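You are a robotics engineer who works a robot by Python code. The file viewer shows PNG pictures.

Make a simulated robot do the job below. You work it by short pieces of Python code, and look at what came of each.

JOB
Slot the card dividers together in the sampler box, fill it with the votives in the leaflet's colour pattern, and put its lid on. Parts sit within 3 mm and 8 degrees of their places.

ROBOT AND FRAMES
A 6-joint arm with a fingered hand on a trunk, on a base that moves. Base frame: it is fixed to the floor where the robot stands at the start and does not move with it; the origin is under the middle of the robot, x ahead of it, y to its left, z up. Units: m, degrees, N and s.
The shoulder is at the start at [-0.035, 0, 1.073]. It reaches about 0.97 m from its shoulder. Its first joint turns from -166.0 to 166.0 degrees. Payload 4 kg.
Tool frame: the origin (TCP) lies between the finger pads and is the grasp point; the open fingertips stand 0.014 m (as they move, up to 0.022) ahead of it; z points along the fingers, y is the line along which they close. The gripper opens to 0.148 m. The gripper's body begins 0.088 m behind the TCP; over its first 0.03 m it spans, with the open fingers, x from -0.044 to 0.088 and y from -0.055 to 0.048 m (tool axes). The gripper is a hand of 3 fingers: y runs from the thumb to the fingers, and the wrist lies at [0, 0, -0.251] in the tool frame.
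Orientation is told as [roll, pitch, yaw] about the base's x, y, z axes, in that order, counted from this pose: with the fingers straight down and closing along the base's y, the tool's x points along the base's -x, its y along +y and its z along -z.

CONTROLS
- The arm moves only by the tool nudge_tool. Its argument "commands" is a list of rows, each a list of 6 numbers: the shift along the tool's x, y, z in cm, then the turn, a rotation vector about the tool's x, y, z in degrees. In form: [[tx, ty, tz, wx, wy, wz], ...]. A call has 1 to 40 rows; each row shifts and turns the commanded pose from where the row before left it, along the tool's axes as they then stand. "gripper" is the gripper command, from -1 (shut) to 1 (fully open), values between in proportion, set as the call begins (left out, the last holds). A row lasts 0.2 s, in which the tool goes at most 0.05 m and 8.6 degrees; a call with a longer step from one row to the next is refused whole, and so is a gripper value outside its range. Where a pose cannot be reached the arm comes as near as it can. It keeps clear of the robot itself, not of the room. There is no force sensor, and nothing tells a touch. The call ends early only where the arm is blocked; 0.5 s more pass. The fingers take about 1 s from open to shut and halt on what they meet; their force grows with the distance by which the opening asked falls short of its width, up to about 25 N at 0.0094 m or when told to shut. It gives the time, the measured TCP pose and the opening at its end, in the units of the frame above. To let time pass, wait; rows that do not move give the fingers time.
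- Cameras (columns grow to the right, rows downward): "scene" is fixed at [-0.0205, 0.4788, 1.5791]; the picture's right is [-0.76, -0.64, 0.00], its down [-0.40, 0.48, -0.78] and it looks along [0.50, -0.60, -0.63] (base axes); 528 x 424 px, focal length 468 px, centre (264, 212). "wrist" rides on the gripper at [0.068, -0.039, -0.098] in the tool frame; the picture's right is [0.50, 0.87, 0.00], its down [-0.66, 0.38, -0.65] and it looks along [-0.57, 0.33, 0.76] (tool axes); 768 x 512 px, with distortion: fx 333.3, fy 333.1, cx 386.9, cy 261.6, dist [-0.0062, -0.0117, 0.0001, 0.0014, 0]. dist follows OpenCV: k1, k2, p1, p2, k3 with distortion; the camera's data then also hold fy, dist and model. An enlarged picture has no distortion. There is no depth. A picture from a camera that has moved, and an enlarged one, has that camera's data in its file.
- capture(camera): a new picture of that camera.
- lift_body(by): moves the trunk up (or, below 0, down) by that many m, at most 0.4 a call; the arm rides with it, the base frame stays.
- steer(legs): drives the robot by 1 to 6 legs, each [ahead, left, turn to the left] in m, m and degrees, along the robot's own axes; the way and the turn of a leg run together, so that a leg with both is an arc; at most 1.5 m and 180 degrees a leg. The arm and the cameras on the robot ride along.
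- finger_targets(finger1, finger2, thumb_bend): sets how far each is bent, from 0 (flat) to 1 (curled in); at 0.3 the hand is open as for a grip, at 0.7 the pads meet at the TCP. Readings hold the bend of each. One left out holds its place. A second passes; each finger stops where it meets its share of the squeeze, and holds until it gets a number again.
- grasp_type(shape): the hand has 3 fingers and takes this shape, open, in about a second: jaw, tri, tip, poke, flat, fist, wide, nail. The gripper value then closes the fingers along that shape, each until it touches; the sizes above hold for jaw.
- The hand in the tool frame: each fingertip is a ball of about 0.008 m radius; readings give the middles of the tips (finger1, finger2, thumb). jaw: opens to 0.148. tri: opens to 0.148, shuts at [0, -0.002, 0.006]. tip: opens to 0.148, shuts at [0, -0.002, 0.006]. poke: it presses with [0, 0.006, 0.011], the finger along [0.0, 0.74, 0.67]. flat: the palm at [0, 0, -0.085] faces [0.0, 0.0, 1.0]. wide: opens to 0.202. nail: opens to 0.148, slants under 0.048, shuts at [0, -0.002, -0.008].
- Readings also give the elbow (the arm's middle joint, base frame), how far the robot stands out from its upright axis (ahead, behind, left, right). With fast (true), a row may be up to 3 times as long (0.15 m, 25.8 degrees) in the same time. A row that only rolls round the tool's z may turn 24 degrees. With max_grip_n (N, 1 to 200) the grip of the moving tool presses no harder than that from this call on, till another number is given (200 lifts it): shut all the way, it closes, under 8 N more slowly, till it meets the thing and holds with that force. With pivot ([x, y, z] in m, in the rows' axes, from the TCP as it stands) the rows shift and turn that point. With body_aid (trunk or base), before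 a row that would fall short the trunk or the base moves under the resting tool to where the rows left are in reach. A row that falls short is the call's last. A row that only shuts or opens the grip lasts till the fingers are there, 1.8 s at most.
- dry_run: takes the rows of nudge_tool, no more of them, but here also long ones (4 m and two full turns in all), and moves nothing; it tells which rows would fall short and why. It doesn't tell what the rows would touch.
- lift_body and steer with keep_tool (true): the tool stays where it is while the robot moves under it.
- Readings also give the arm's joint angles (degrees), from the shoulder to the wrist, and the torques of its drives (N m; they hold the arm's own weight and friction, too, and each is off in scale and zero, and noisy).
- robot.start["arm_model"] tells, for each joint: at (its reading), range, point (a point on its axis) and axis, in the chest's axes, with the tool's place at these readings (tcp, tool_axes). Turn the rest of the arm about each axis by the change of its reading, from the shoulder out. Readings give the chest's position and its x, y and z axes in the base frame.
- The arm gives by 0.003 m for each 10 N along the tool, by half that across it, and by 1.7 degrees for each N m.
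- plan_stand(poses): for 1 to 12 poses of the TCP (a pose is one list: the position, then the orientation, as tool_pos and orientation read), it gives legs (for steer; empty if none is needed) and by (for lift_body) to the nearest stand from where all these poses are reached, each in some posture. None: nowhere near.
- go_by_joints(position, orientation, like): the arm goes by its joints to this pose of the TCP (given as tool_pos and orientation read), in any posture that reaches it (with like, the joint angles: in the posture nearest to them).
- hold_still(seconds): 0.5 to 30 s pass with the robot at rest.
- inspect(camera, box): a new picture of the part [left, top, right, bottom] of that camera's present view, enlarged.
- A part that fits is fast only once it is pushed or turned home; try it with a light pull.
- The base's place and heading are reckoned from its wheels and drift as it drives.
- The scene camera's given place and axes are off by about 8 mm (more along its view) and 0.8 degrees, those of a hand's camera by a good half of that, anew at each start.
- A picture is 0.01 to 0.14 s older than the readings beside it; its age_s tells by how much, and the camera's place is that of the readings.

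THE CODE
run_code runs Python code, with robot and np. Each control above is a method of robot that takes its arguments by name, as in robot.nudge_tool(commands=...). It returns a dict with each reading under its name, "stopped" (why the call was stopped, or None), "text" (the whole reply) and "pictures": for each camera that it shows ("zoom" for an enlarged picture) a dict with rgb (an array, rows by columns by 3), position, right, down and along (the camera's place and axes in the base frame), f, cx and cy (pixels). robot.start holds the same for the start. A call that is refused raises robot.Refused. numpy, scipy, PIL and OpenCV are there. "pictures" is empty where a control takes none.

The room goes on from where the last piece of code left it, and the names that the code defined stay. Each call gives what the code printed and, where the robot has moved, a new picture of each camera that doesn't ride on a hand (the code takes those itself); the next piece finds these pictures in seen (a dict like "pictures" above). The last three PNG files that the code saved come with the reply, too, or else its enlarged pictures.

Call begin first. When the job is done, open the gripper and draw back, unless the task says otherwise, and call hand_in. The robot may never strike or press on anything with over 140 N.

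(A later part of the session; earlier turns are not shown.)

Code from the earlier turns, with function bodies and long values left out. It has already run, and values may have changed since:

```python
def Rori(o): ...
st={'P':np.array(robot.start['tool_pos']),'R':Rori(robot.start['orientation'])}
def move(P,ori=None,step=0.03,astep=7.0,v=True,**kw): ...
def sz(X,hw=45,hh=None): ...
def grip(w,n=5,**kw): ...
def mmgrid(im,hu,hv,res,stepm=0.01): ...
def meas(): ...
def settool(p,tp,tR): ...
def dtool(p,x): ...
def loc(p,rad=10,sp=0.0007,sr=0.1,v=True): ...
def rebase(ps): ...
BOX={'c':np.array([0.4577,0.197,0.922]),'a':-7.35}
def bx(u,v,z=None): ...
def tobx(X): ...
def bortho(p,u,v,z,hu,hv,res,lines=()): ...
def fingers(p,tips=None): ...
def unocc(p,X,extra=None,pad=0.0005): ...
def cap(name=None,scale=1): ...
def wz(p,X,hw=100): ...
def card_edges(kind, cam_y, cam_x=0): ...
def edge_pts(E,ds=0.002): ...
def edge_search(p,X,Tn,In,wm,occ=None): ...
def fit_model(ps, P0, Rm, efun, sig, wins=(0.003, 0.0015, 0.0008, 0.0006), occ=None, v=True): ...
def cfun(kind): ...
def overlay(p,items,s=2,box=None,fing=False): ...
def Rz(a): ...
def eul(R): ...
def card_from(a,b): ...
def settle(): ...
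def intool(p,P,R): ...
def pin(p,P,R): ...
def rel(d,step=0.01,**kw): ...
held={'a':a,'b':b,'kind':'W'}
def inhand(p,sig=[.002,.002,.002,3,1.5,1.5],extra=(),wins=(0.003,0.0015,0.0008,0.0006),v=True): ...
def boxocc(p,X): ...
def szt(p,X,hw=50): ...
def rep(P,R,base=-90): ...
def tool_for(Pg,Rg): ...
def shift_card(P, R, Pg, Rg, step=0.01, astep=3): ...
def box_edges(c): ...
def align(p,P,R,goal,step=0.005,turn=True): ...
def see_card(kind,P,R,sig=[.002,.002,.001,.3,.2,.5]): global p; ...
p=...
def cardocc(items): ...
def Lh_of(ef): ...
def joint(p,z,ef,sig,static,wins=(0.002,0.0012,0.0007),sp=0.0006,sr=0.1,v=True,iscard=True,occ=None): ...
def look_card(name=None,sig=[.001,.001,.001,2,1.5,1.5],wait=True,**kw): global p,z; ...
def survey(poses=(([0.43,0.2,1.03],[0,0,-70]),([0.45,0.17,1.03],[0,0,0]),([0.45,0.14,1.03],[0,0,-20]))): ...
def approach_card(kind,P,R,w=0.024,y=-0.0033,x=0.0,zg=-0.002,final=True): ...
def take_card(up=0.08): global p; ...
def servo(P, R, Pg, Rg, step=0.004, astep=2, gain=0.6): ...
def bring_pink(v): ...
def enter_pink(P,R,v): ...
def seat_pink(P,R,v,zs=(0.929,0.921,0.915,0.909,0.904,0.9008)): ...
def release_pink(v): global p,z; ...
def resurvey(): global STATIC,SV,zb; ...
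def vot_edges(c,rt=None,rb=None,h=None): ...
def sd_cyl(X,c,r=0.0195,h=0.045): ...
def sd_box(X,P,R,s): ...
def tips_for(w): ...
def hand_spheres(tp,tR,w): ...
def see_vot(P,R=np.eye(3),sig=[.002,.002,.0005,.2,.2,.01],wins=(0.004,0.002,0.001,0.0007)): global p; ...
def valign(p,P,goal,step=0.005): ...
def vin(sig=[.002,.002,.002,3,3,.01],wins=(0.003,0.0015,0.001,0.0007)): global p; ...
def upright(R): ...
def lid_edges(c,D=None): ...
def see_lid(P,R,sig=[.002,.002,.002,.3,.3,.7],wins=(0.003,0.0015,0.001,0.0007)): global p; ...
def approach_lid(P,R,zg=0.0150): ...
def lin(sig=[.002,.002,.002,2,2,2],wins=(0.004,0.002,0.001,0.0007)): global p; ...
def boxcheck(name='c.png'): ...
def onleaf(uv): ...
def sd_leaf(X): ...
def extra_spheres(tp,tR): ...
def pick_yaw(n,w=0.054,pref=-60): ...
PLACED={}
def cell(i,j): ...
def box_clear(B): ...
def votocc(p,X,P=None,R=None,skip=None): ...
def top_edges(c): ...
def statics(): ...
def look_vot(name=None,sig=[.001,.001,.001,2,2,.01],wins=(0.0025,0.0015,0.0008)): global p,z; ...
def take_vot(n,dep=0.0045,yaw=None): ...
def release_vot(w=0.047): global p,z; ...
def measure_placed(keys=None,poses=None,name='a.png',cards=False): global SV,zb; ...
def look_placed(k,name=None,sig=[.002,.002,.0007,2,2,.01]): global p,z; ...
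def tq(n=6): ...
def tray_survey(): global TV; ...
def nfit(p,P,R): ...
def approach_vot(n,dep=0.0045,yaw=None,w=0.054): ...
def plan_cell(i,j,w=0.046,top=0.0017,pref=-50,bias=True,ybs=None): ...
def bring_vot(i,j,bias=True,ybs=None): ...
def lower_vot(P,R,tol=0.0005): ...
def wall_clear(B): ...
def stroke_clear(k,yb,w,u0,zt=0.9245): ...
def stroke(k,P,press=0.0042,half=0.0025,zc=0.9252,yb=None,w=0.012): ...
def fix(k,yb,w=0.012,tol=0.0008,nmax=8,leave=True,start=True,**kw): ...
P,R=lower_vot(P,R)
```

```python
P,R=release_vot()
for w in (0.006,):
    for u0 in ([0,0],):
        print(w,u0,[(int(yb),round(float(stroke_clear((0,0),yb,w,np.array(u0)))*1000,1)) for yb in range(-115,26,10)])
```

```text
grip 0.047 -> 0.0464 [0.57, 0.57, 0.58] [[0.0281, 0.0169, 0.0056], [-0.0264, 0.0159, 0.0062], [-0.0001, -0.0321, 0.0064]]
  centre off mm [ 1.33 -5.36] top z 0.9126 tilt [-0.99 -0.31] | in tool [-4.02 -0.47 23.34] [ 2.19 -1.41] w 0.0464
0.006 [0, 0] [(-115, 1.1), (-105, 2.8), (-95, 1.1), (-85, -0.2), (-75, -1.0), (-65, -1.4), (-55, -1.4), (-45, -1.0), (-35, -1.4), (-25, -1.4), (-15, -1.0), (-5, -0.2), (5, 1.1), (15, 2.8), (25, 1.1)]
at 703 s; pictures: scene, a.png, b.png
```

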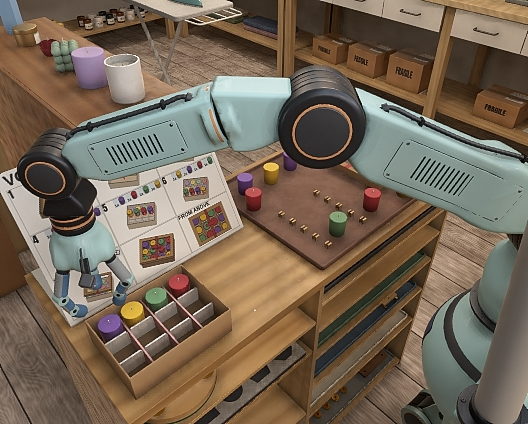

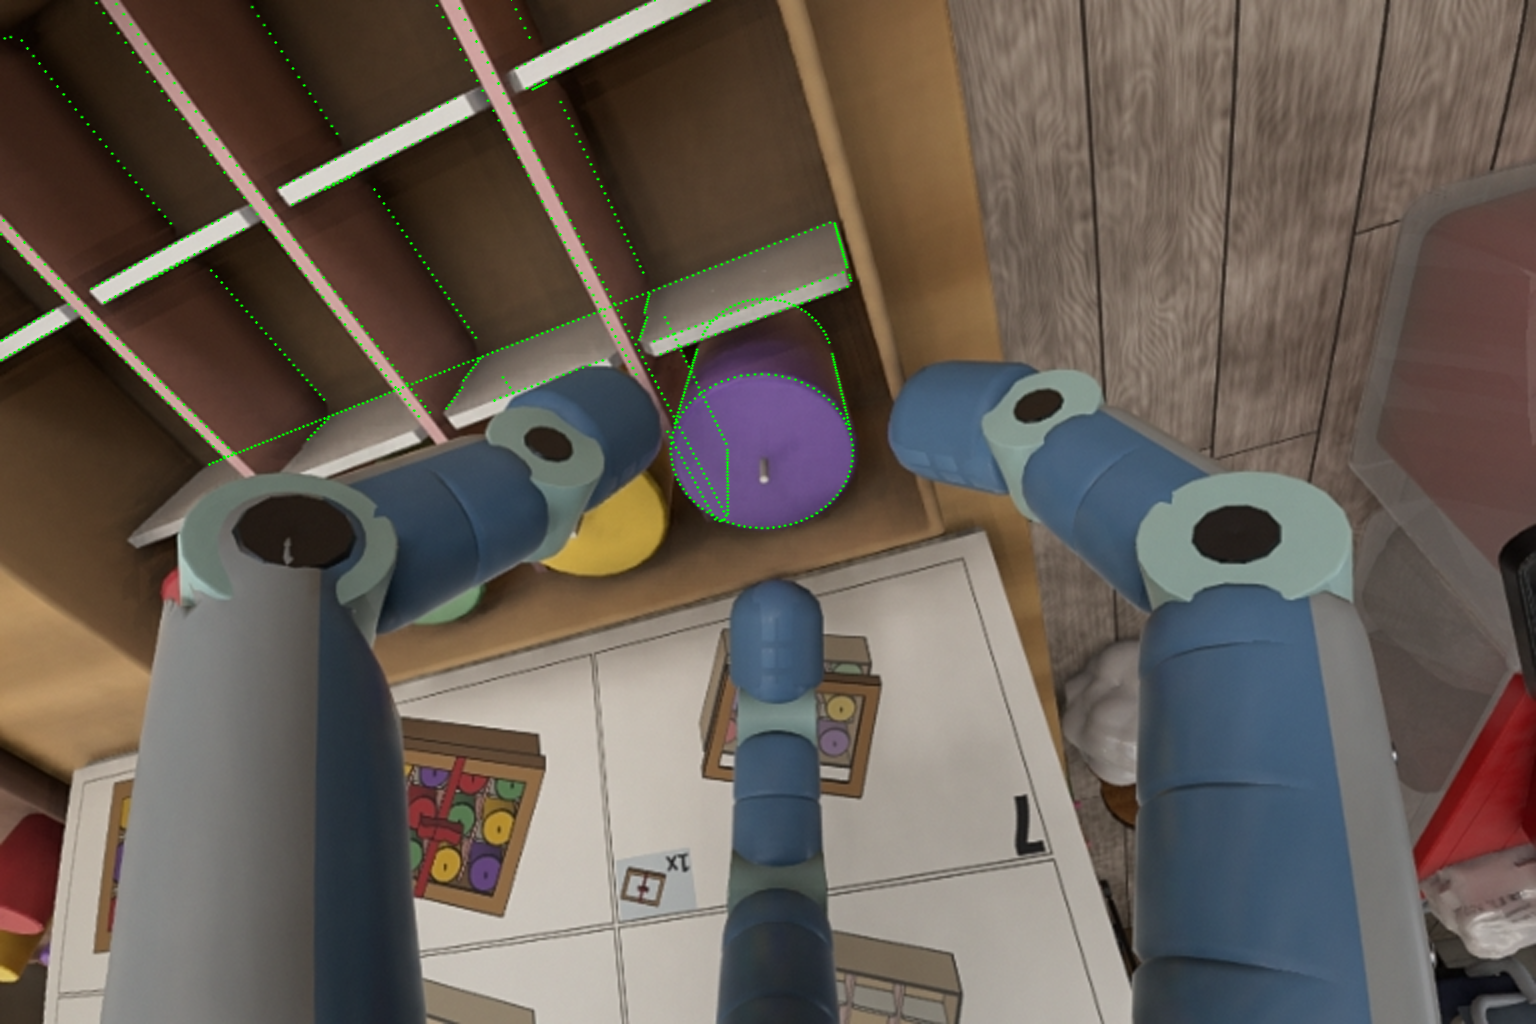

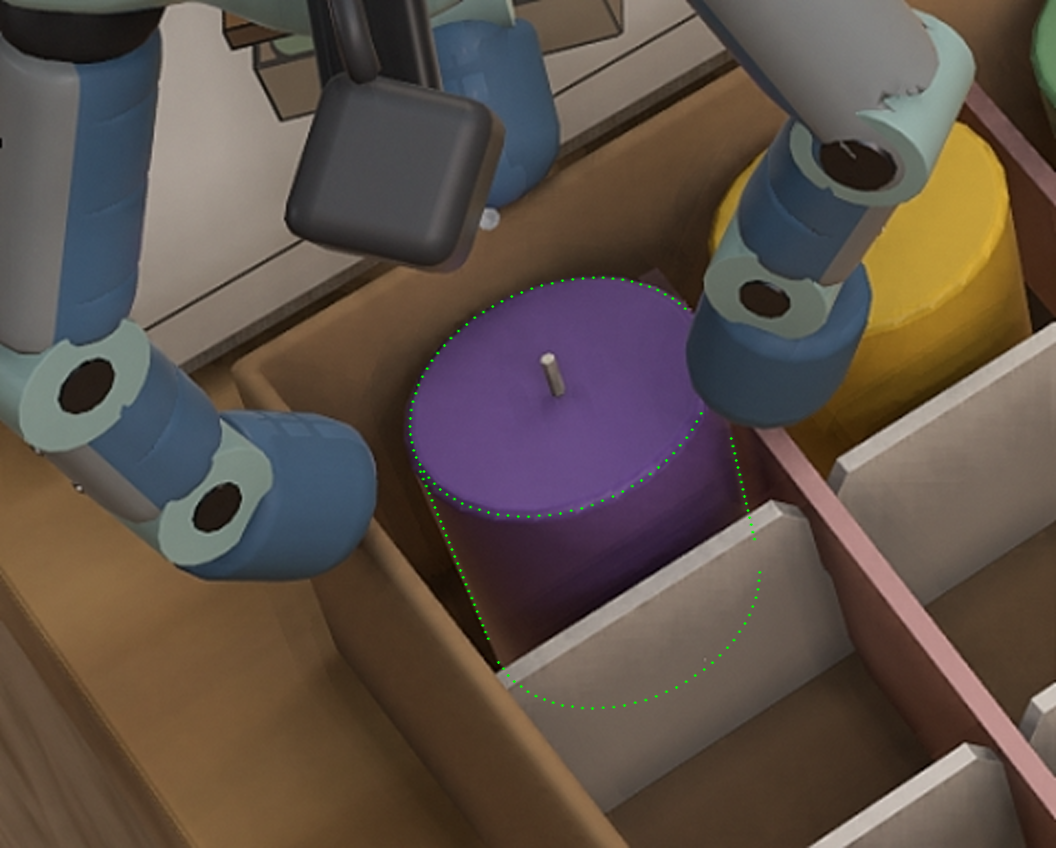

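```python
def stroke(k,P,press=0.0042,half=0.0025,zc=0.9252,yb=None,w=0.012):
    off=tobx(P)-cell(*k); d=-off/np.linalg.norm(off); o0=off-d*half
    if yb is not None:
        cand=[(abs(s),s) for s in np.arange(-0.006,0.0061,0.0005) if min(stroke_clear(k,yb,w,o0+d*s),stroke_clear(k,yb,w,o0+d*(s+2*half)))>0.0012]
        if not cand:
            cand=[(-min(stroke_clear(k,yb,w,o0+d*s),stroke_clear(k,yb,w,o0+d*(s+2*half))),s) for s in np.arange(-0.006,0.0061,0.0005)]
        o0=o0+d*min(cand)[1]; cl=min(stroke_clear(k,yb,w,o0),stroke_clear(k,yb,w,o0+d*2*half))
        print(' start',(o0*1000).round(1),'clear %.1f'%(cl*1000),end=''); assert cl>0.0003
    u0=np.array(cell(*k))+o0
    rel(bx(*u0,0.938)-p['tp'],step=0.005); rel([0,0,-0.009],step=0.005); t0=tq(2)
    rel([0,0,zc-press-0.929],step=0.002); t1=tq(2); r=np.hypot(st['P'][0]+0.007,st['P'][1]+0.167)
    rel(Rz(BOX['a'])@[*(d*2*half),0],step=0.0007)
    rel([0,0,press+0.003],step=0.0015); rel([0,0,0.018],step=0.006); print(' force N %.1f'%((t1[1]-t0[1])/r)); return look_placed(k)
P,R=fix((0,0),15,w=0.006,nmax=4,leave=False,half=0.003); P,R=look_placed((0,0),name=1)
```

```text
grip 0.006 -> 0.0067 [0.69, 0.68, 0.68] [[0.0081, 0.0046, 0.0051], [-0.0098, 0.0055, 0.0056], [-0.0005, -0.0113, 0.0063]]
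  top off mm [ 0.85 -5.15] z 0.9125 tilt [-0.25  0.15] | tcp off [-1.56 -7.54] z 0.9464 tips [0.0061, 0.0056, 0.0063]
 start [ 1.3 -8.1] clear 1.6 force N 6.3
  top off mm [ 0.36 -4.79] z 0.9131 tilt [-1.04 -0.19] | tcp off [ 1.11 -2.07] z 0.9458 tips [0.0058, 0.0058, 0.0058]
 start [ 0.6 -7.8] clear 2.2 force N 5.5
  top off mm [ 0.39 -3.72] z 0.9131 tilt [-1.15 -0.43] | tcp off [-0.8  -1.13] z 0.9462 tips [0.0048, 0.0055, 0.0064]
 start [ 0.7 -6.7] clear 2.1 force N 6.0
  top off mm [ 0.06 -2.61] z 0.9129 tilt [-1.01 -0.25] | tcp off [-0.22 -0.69] z 0.9463 tips [0.0063, 0.0066, 0.0061]
 start [ 0.1 -5.6] clear 2.4 force N 5.3
  top off mm [ 0.   -1.28] z 0.9131 tilt [-1.08 -0.39] | tcp off [0.83 0.37] z 0.9462 tips [0.0062, 0.0066, 0.0061]
  top off mm [ 0.02 -1.23] z 0.9130 tilt [-1.19 -0.44] | tcp off [0.88 0.45] z 0.9461 tips [0.0062, 0.0066, 0.0061]
at 748 s; pictures: scene, a.png, b.png
```

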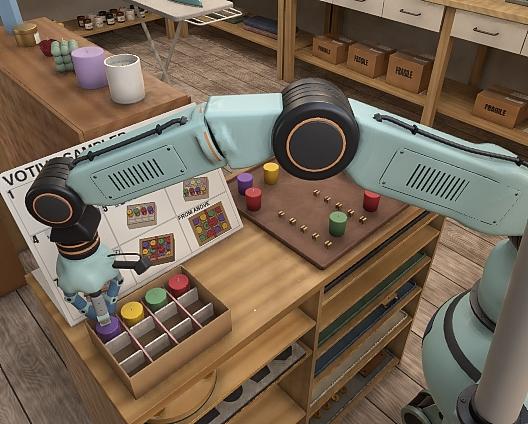

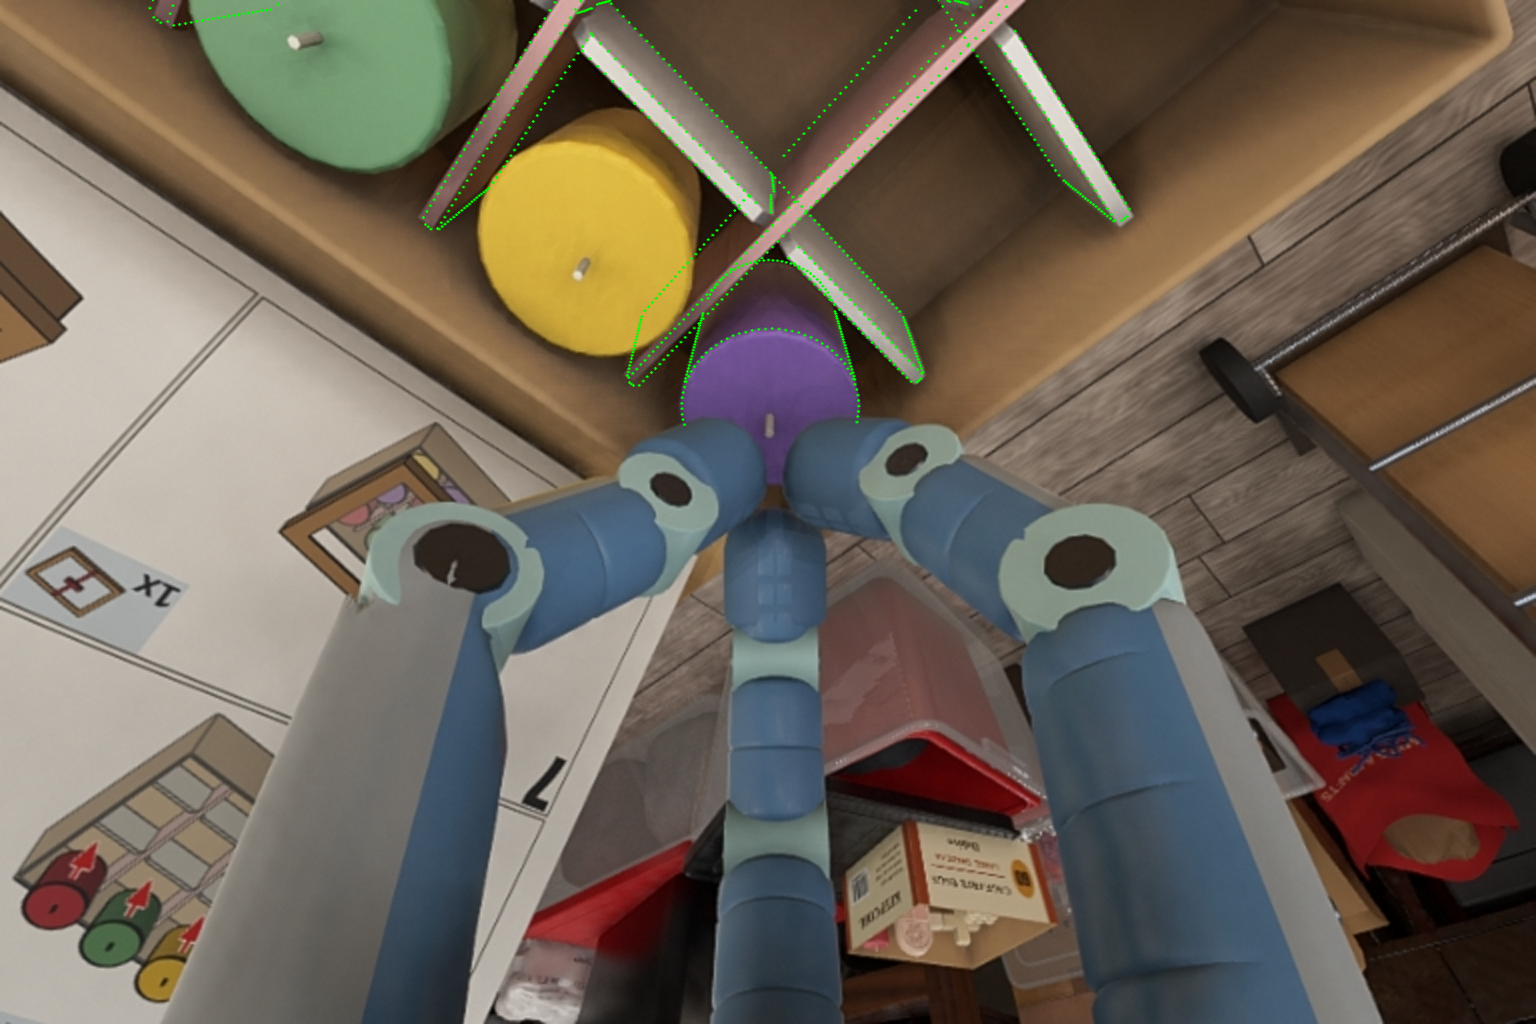

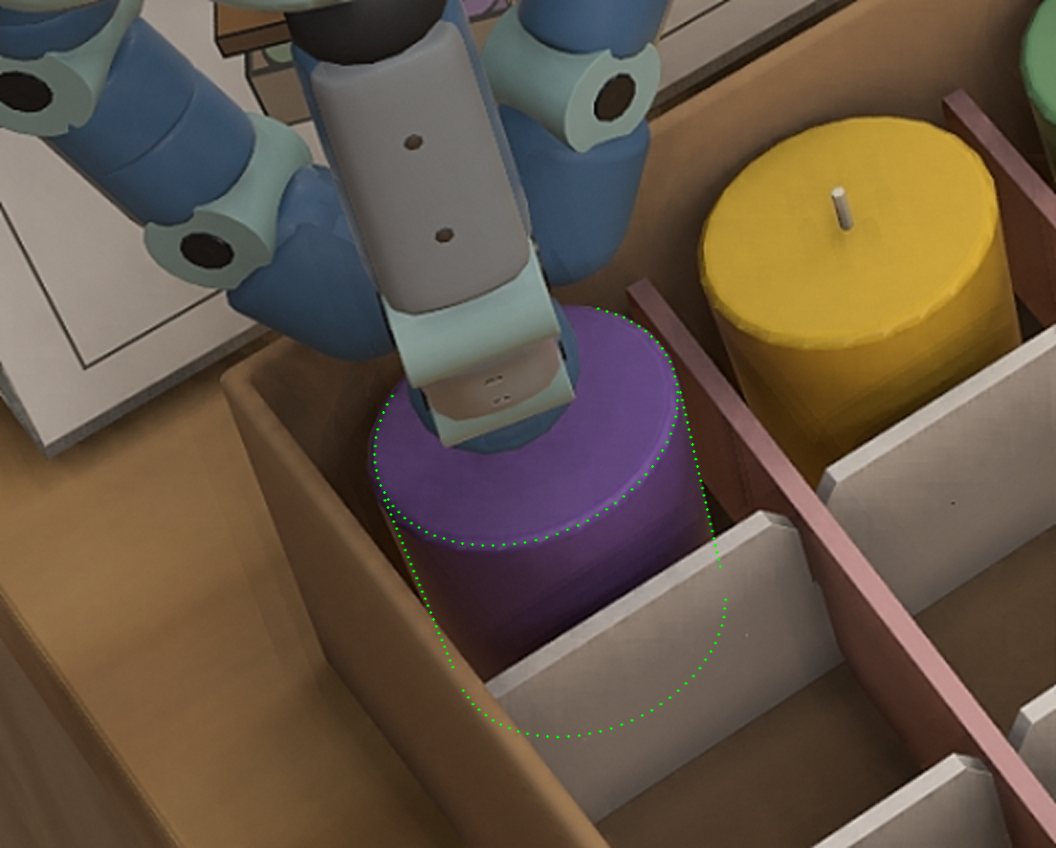

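```python
P,R=stroke((0,0),P,yb=15,w=0.006)
rel([0,0,0.99-st['P'][2]],step=0.02)
measure_placed(cards=True)
```

```text
start [ 0.1 -3.7] clear 1.6 force N 5.9
  top off mm [ 0.06 -0.28] z 0.9129 tilt [-1.15 -0.55] | tcp off [0.68 1.14] z 0.9458 tips [0.0057, 0.0056, 0.0054]
grip 0.1 -> 0.0982 [0.43, 0.43, 0.44] [[0.05, 0.0294, 0.006], [-0.0498, 0.0284, 0.0056], [-0.0002, -0.0581, 0.0067]]
loc n 103 inl 85 med 0.36 d [-0.23  0.19 -0.2 ] [ 0.06 -0.02  0.02]
loc n 119 inl 102 med 0.31 d [-0.37 -0.02  0.86] [-0.05 -0.05 -0.05]
loc n 92 inl 75 med 0.30 d [-0.47 -0.13 -0.34] [-0.03 -0.04  0.02]
  box u,v,z mm 25.30 0.36 900.53  roll 0.19 pitch 0.02 yaw 0.18
  box u,v,z mm -24.76 1.12 900.40  roll 0.16 pitch 0.06 yaw 0.30
  box u,v,z mm 0.09 0.64 900.79  roll 0.11 pitch 0.25 yaw -1.07
  box u,v,z mm 0.14 50.85 900.76  roll 0.07 pitch 0.27 yaw -1.65
  box u,v,z mm 0.23 -48.89 900.74  roll 0.17 pitch 0.20 yaw -0.44
(0, 2) off mm [0.39 0.77] |0.86| z 0.9125
(0, 1) off mm [0.16 0.85] |0.86| z 0.9130
(0, 3) off mm [ 0.79 -0.01] |0.79| z 0.9124
(0, 0) off mm [ 0.36 -0.44] |0.57| z 0.9125
at 768 s; pictures: scene, a.png
```

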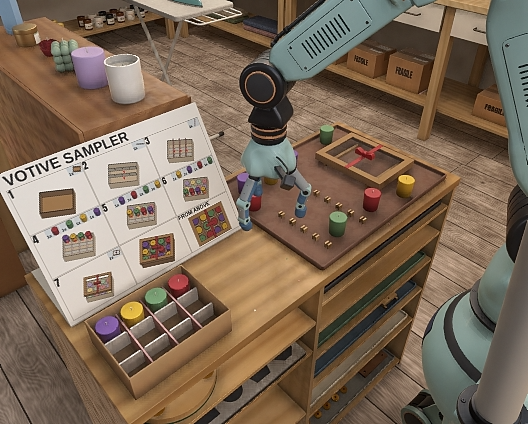

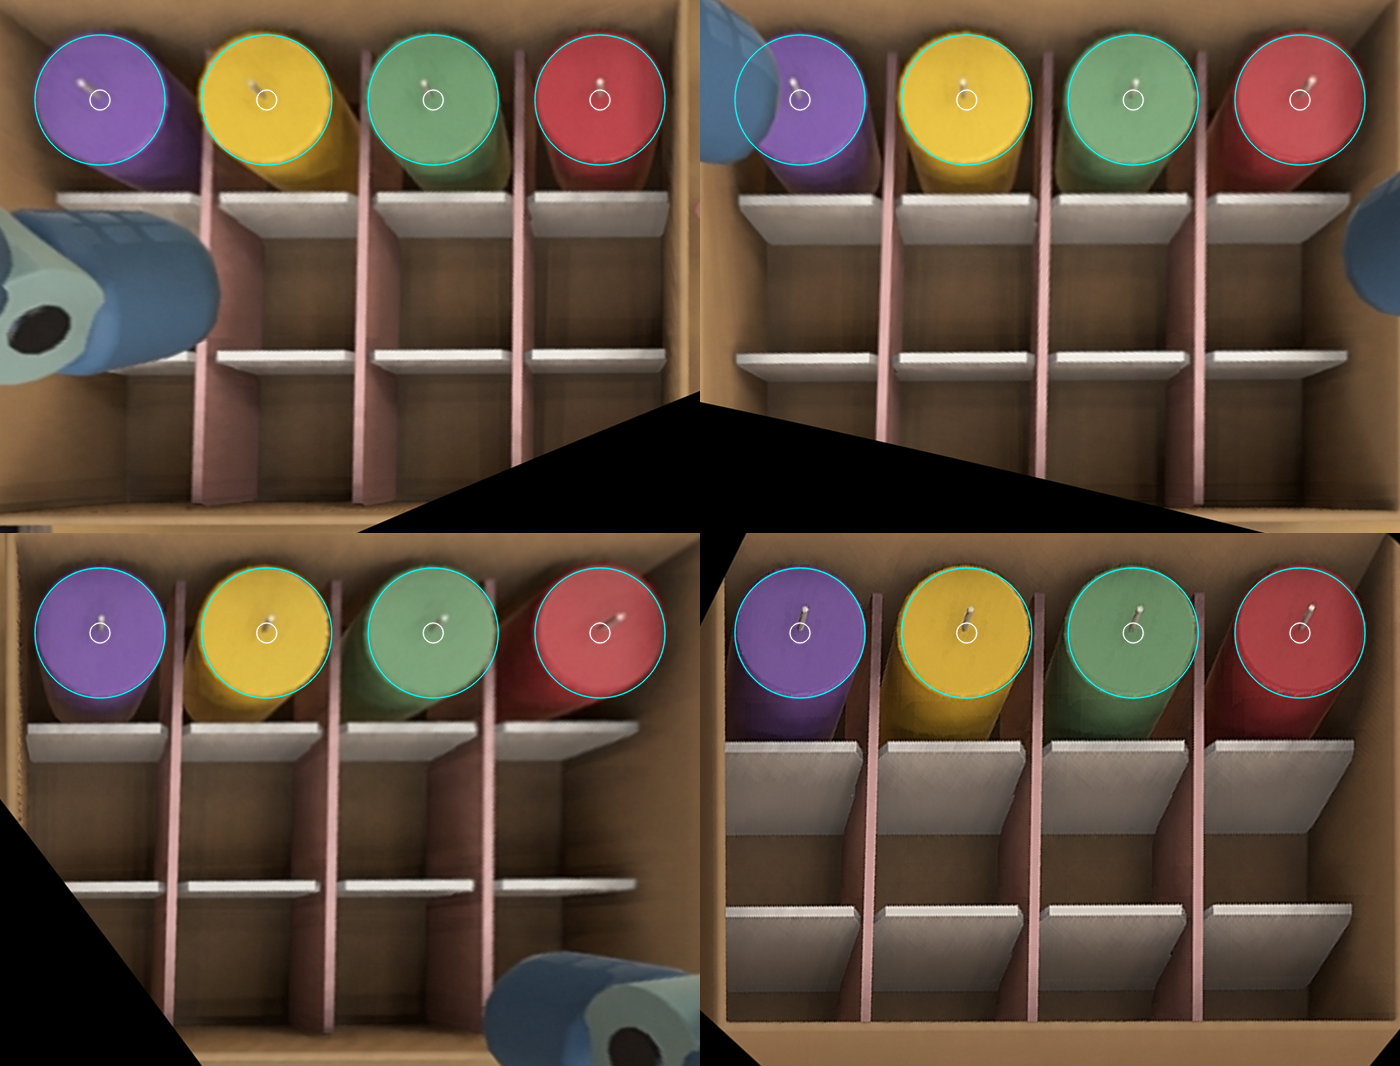

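```python
boxcheck()
```

```text
at 768 s; pictures: c.png
```

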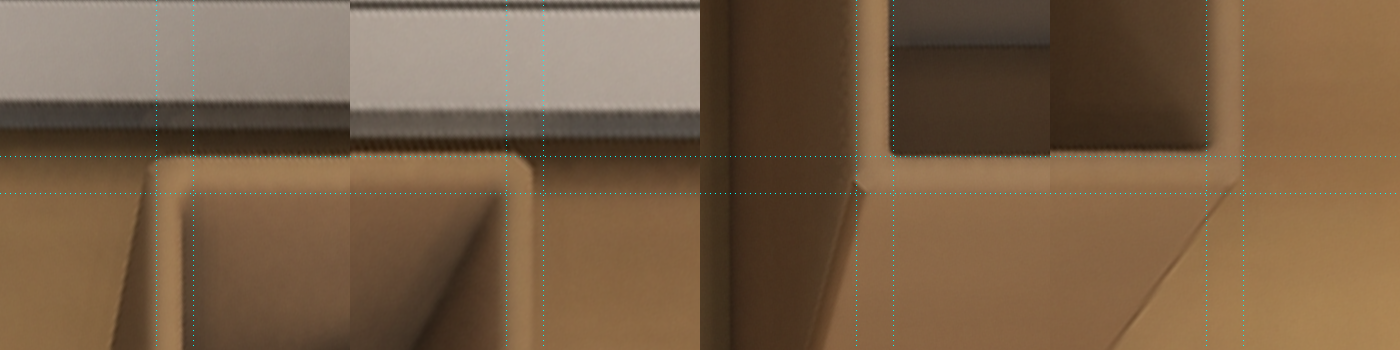

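```python
c_=bx(0.00025,0.00045); print(BOX); BOX['c']=np.array(c_[:len(BOX['c'])]) if len(BOX['c'])==2 else c_; BOX['a']+=0.22; print(BOX)
boxcheck()
for k in PLACED: print(k,((tobx(PLACED[k])-cell(*k))*1000).round(2))
take_vot('G2'); P,R=bring_vot(1,1,bias=False); P,R=look_vot(name=1)
```

```text
{'c': array([0.4592, 0.197 , 0.922 ]), 'a': -7.25}
{'c': array([0.4595, 0.1974, 0.922 ]), 'a': -7.03}
(0, 2) [0.04 0.12]
(0, 1) [0.01 0.2 ]
(0, 3) [ 0.25 -0.65]
(0, 0) [ 0.39 -1.09]
G2 yaw -60.0 clear mm 82.0
fit n 162 inl 0.83 d mm [-0.46 -0.98  0.81] deg [ 0.02 -0.42 -0.  ] sd [0.12 0.09 0.2  0.13 0.13 0.01]
   in tool mm [-0.47  2.   28.75] axis [ 0.34 -0.41]
fit n 160 inl 0.77 d mm [0.27 0.5  0.79] deg [-0.11 -0.28  0.  ] sd [0.13 0.09 0.16 0.13 0.14 0.01]
   in tool mm [0.3  0.36 2.52] axis [ 0.43 -0.16]
fit n 161 inl 0.80 d mm [-0.2  0.1 -1. ] deg [-0.23 -0.29  0.  ] sd [0.13 0.09 0.16 0.13 0.14 0.01]
   in tool mm [0.48 0.32 1.36] axis [ 0.53 -0.14]
grip 0 -> 0.0353 [0.61, 0.6, 0.61] [[0.0218, 0.0137, 0.006], [-0.0235, 0.0132, 0.0064], [0.0002, -0.0252, 0.006]]
   in tool mm [0.75 0.3  0.52] axis [ 0.4 -0.6] w 0.0353 tips z [0.006, 0.0064, 0.006]
   in tool mm [0.63 0.32 0.67] axis [ 0.52 -0.68] w 0.0353 tips z [0.006, 0.0064, 0.006]
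cell 1 1 yaw -65.0 top z 0.9136 fall mm 2.0
aim off mm [0. 0.]
   in tool mm [ 1.05 -0.05  0.35] axis [ 1.59 -1.14] w 0.0346 tips z [0.006, 0.0056, 0.006]
  centre off mm [-1.62 -2.04] top z 0.9872 tilt [-1.74  1.34] | in tool [1.21 0.02 0.2 ] [ 1.82 -0.88] w 0.0346
  centre off mm [-0.65  0.12] top z 0.9538 tilt [0.31 0.29] | in tool [1.31 0.27 0.27] [ 1.95 -0.52] w 0.035
  centre off mm [-0.64  0.15] top z 0.9538 tilt [0.27 0.26] | in tool [1.32 0.27 0.28] [ 1.93 -0.56] w 0.035
at 788 s; pictures: scene, c.png, a.png, b.png
```

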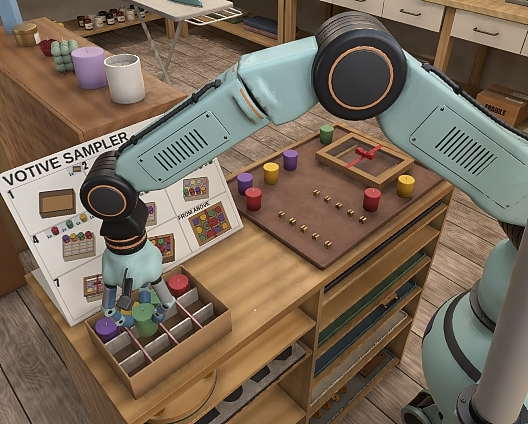

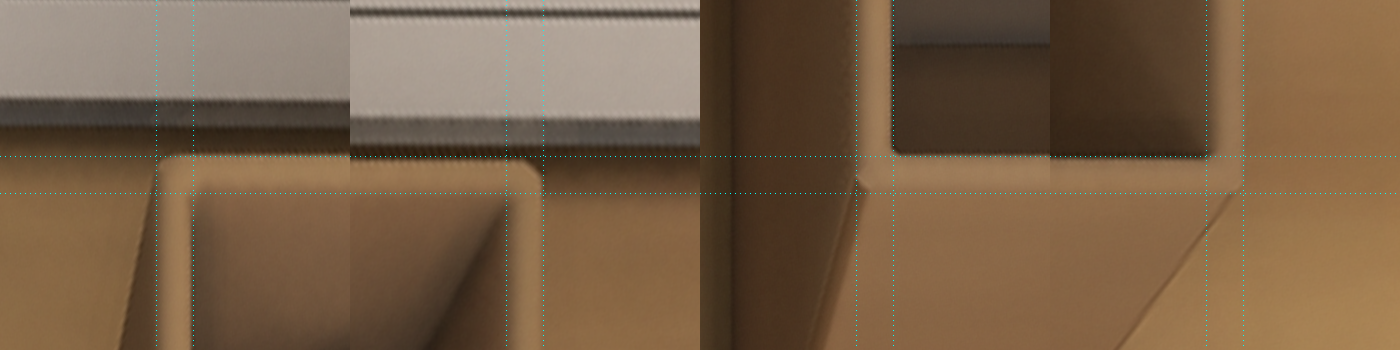

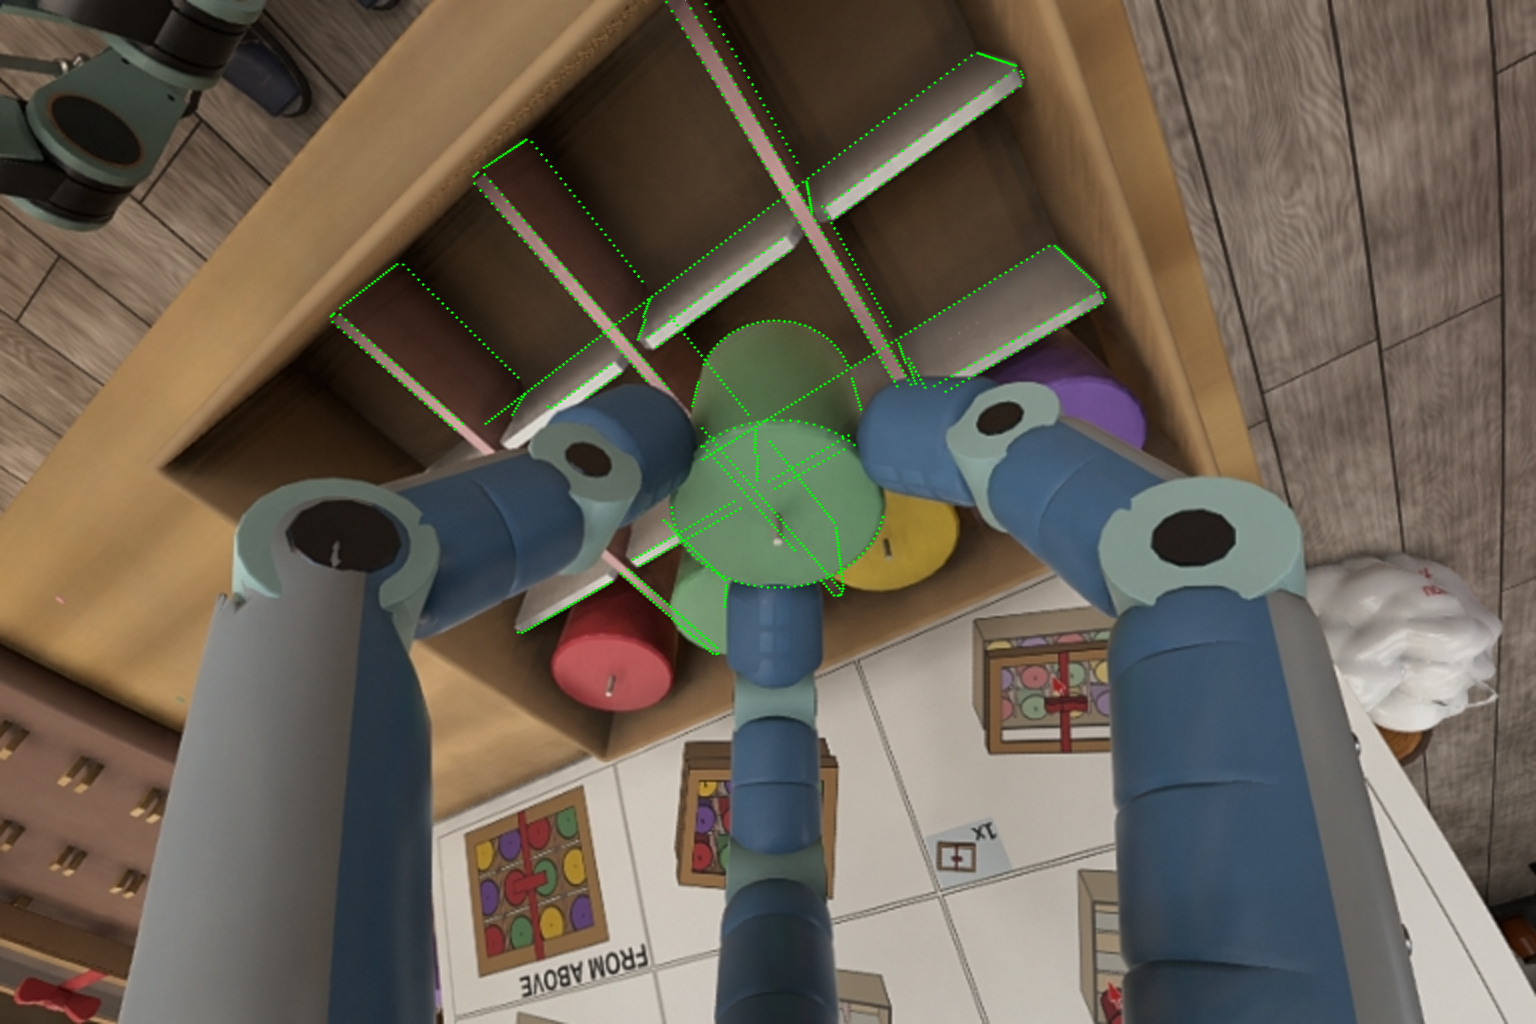

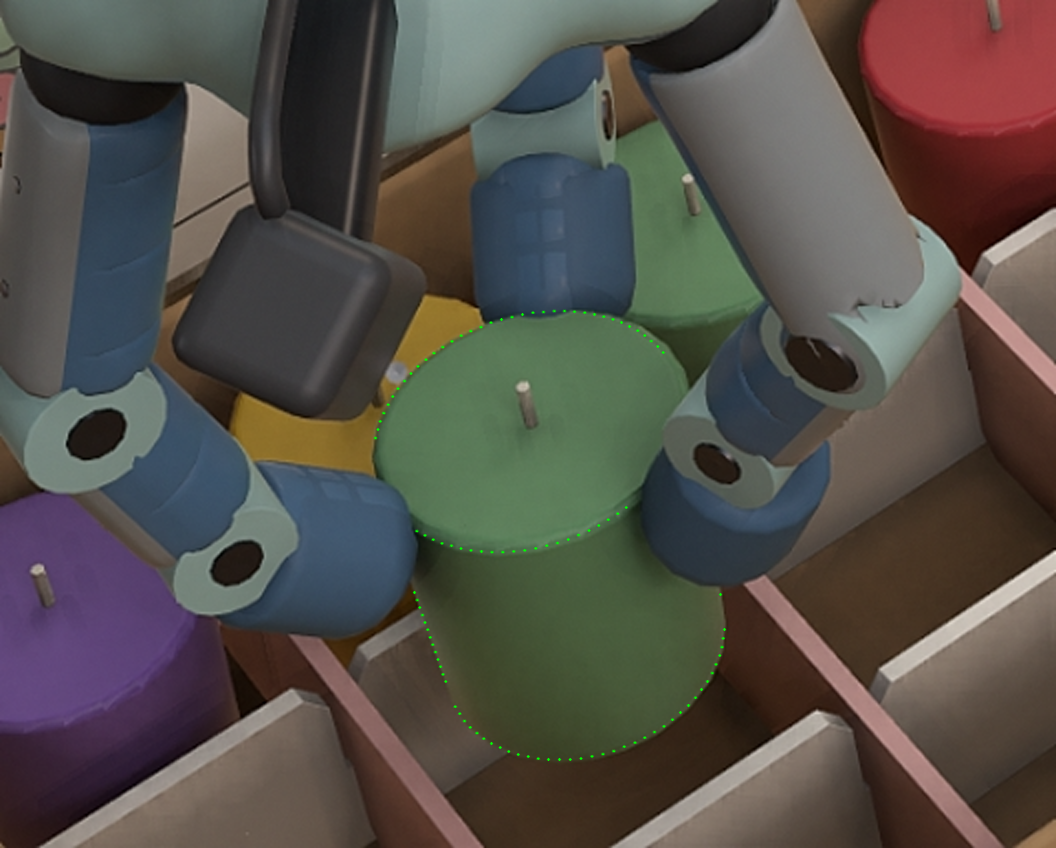

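```python
servo(P,R,bx(*held['aim'],0.926),upright(R),step=0.006); P,R=look_vot()
held['zt']+=0.0005; P,R=lower_vot(P,R)
assert np.linalg.norm(tobx(P)-held['aim'])<0.001
P,R=release_vot(0.046)
```

```text
centre off mm [-0.71  0.13] top z 0.9266 tilt [-0.01  0.1 ] | in tool [1.24 0.07 0.17] [ 1.89 -0.92] w 0.0348
  centre off mm [ 0.11 -0.23] top z 0.9146 tilt [-0.13 -1.04] | in tool [ 0.84 -0.1   0.16] [ 0.92 -1.51] w 0.0352
  centre off mm [ 0.21 -0.73] top z 0.9155 tilt [-0.18 -0.45] | in tool [ 0.78 -0.12  0.18] [ 0.82 -1.59] w 0.0352
  centre off mm [0.41 0.12] top z 0.9151 tilt [ 0.81 -0.06] | in tool [1.09 0.05 0.29] [ 0.56 -1.  ] w 0.0346
grip 0.046 -> 0.0446 [0.58, 0.57, 0.58] [[0.0276, 0.0146, 0.007], [-0.0269, 0.0144, 0.0064], [-0.0003, -0.0303, 0.0062]]
  centre off mm [1.28 0.36] top z 0.9126 tilt [-1.63 -0.51] | in tool [1.17 0.1  3.01] [ 1.21 -3.39] w 0.0446
at 798 s; pictures: scene, a.png, b.png
```

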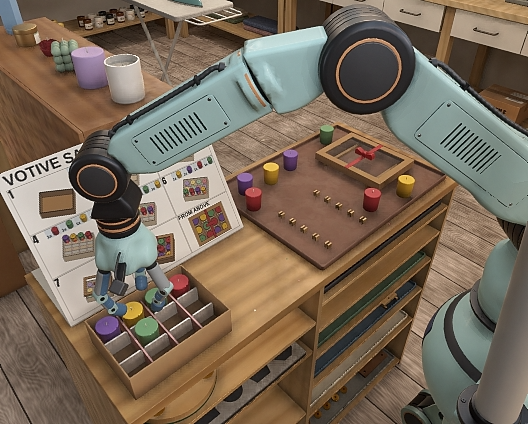

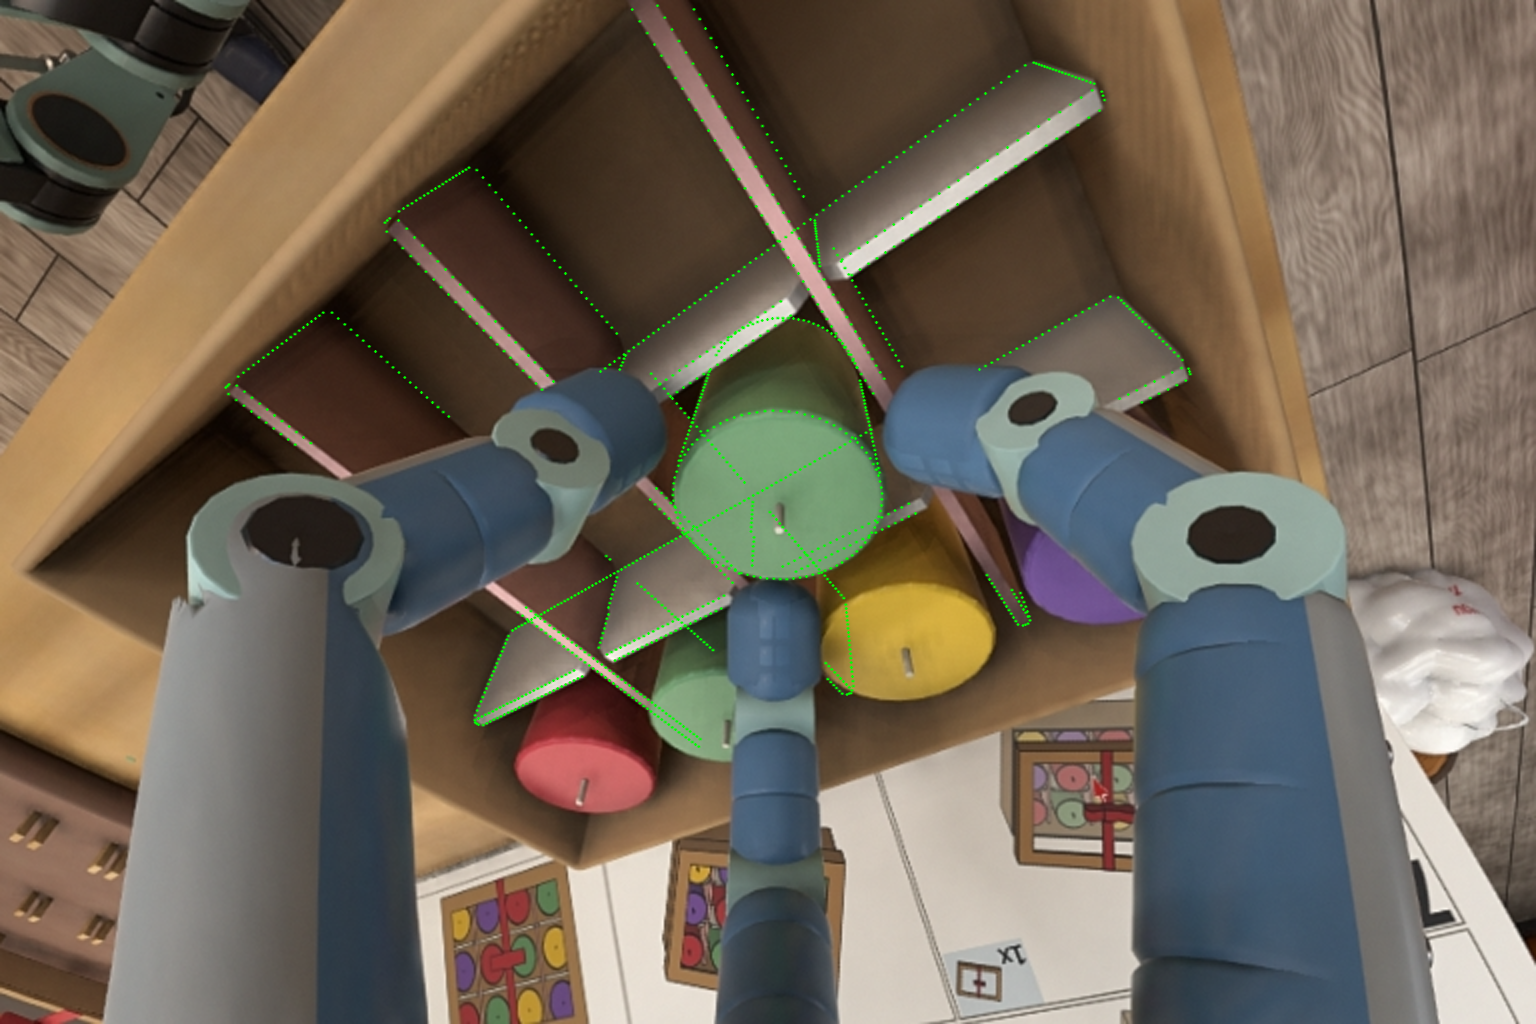

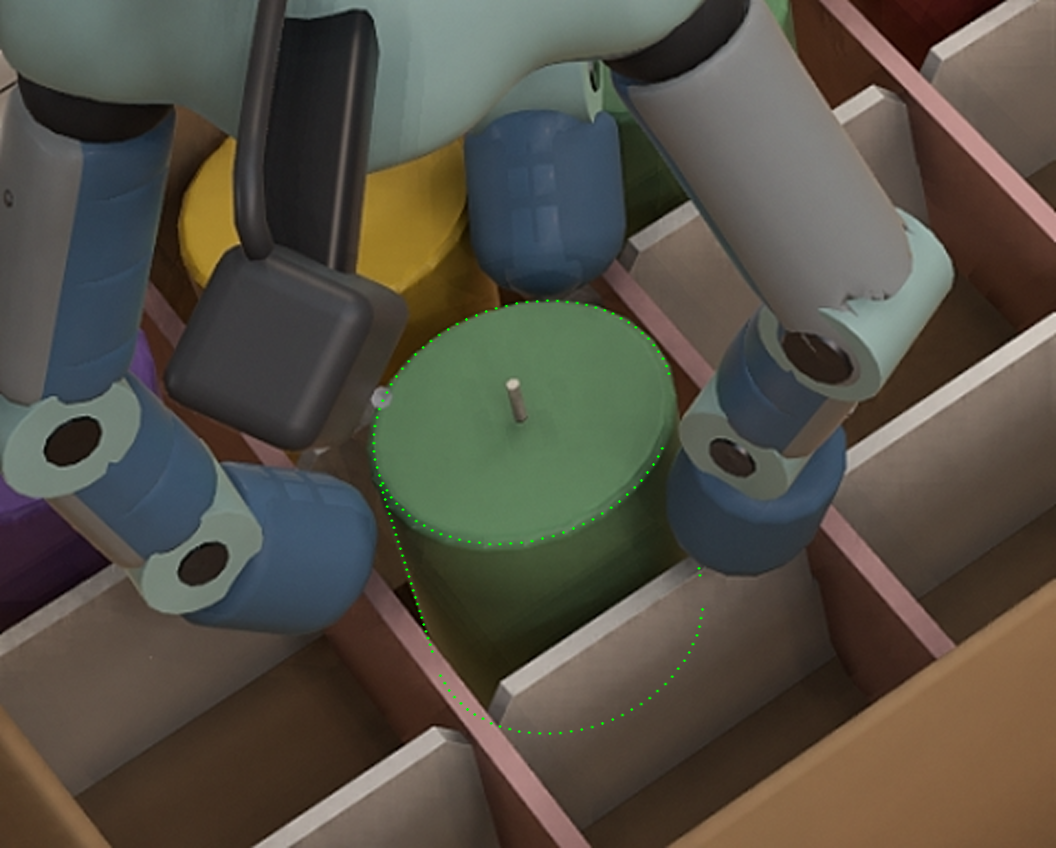

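```python
take_vot('R3'); P,R=bring_vot(1,2,bias=False)
servo(P,R,bx(*held['aim'],0.926),upright(R),step=0.006); P,R=look_vot()
held['zt']+=0.0005; P,R=lower_vot(P,R)
assert np.linalg.norm(tobx(P)-held['aim'])<0.0012
P,R=release_vot(0.046)
```

```text
R3 yaw -60.0 clear mm 38.9
fit n 162 inl 0.71 d mm [-1.01  0.87  1.76] deg [-0.27 -0.3   0.  ] sd [0.13 0.09 0.22 0.13 0.13 0.01]
   in tool mm [ 0.61  3.39 29.65] axis [ 0.23 -0.32]
fit n 162 inl 0.75 d mm [ 0.48  0.51 -0.98] deg [-0.29 -0.44  0.  ] sd [0.13 0.09 0.19 0.13 0.13 0.01]
   in tool mm [0.23 0.15 1.1 ] axis [ 0.33 -0.39]
grip 0 -> 0.0342 [0.6, 0.6, 0.61] [[0.0231, 0.0134, 0.0059], [-0.0217, 0.0129, 0.0064], [-0.0001, -0.0253, 0.0059]]
   in tool mm [1.11 1.35 1.09] axis [0.35 0.22] w 0.0342 tips z [0.0059, 0.0064, 0.0059]
   in tool mm [0.99 1.3  1.15] axis [0.52 0.15] w 0.0343 tips z [0.0059, 0.0062, 0.0059]
cell 1 2 yaw -95.0 top z 0.9136 fall mm 2.0
aim off mm [0. 0.]
   in tool mm [1.08 0.21 0.53] axis [ 0.5  -1.46] w 0.0348 tips z [0.0057, 0.0054, 0.0059]
  centre off mm [-3.12 -1.68] top z 0.9852 tilt [-1.24  0.44] | in tool [0.82 0.26 0.75] [ 0.33 -1.44] w 0.0348
  centre off mm [ 1.73 -0.63] top z 0.9545 tilt [-0.03  0.2 ] | in tool [0.91 0.28 0.77] [ 0.43 -1.4 ] w 0.0348
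  centre off mm [ 0.01 -0.7 ] top z 0.9260 tilt [-0.29  0.04] | in tool [0.71 0.36 0.73] [ 0.26 -1.62] w 0.0348
  centre off mm [ 0.23 -0.53] top z 0.9153 tilt [-0.21  0.2 ] | in tool [0.65 0.45 0.82] [ 0.4  -1.59] w 0.0348
  centre off mm [-0.54  0.16] top z 0.9151 tilt [-0.1   0.28] | in tool [0.67 0.48 0.82] [ 0.49 -1.5 ] w 0.0348
  centre off mm [-0.01 -0.32] top z 0.9140 tilt [ 0.14 -0.08] | in tool [0.72 0.4  0.79] [ 0.46 -1.66] w 0.0348
grip 0.046 -> 0.0473 [0.58, 0.58, 0.57] [[0.0266, 0.0152, 0.0059], [-0.0269, 0.0162, 0.0064], [0.0007, -0.0307, 0.005]]
  centre off mm [-0.54 -0.29] top z 0.9128 tilt [-0.9   0.46] | in tool [ 0.79 -0.46  2.3 ] [ 0.88 -2.74] w 0.0473
at 829 s; pictures: scene, a.png, b.png
```

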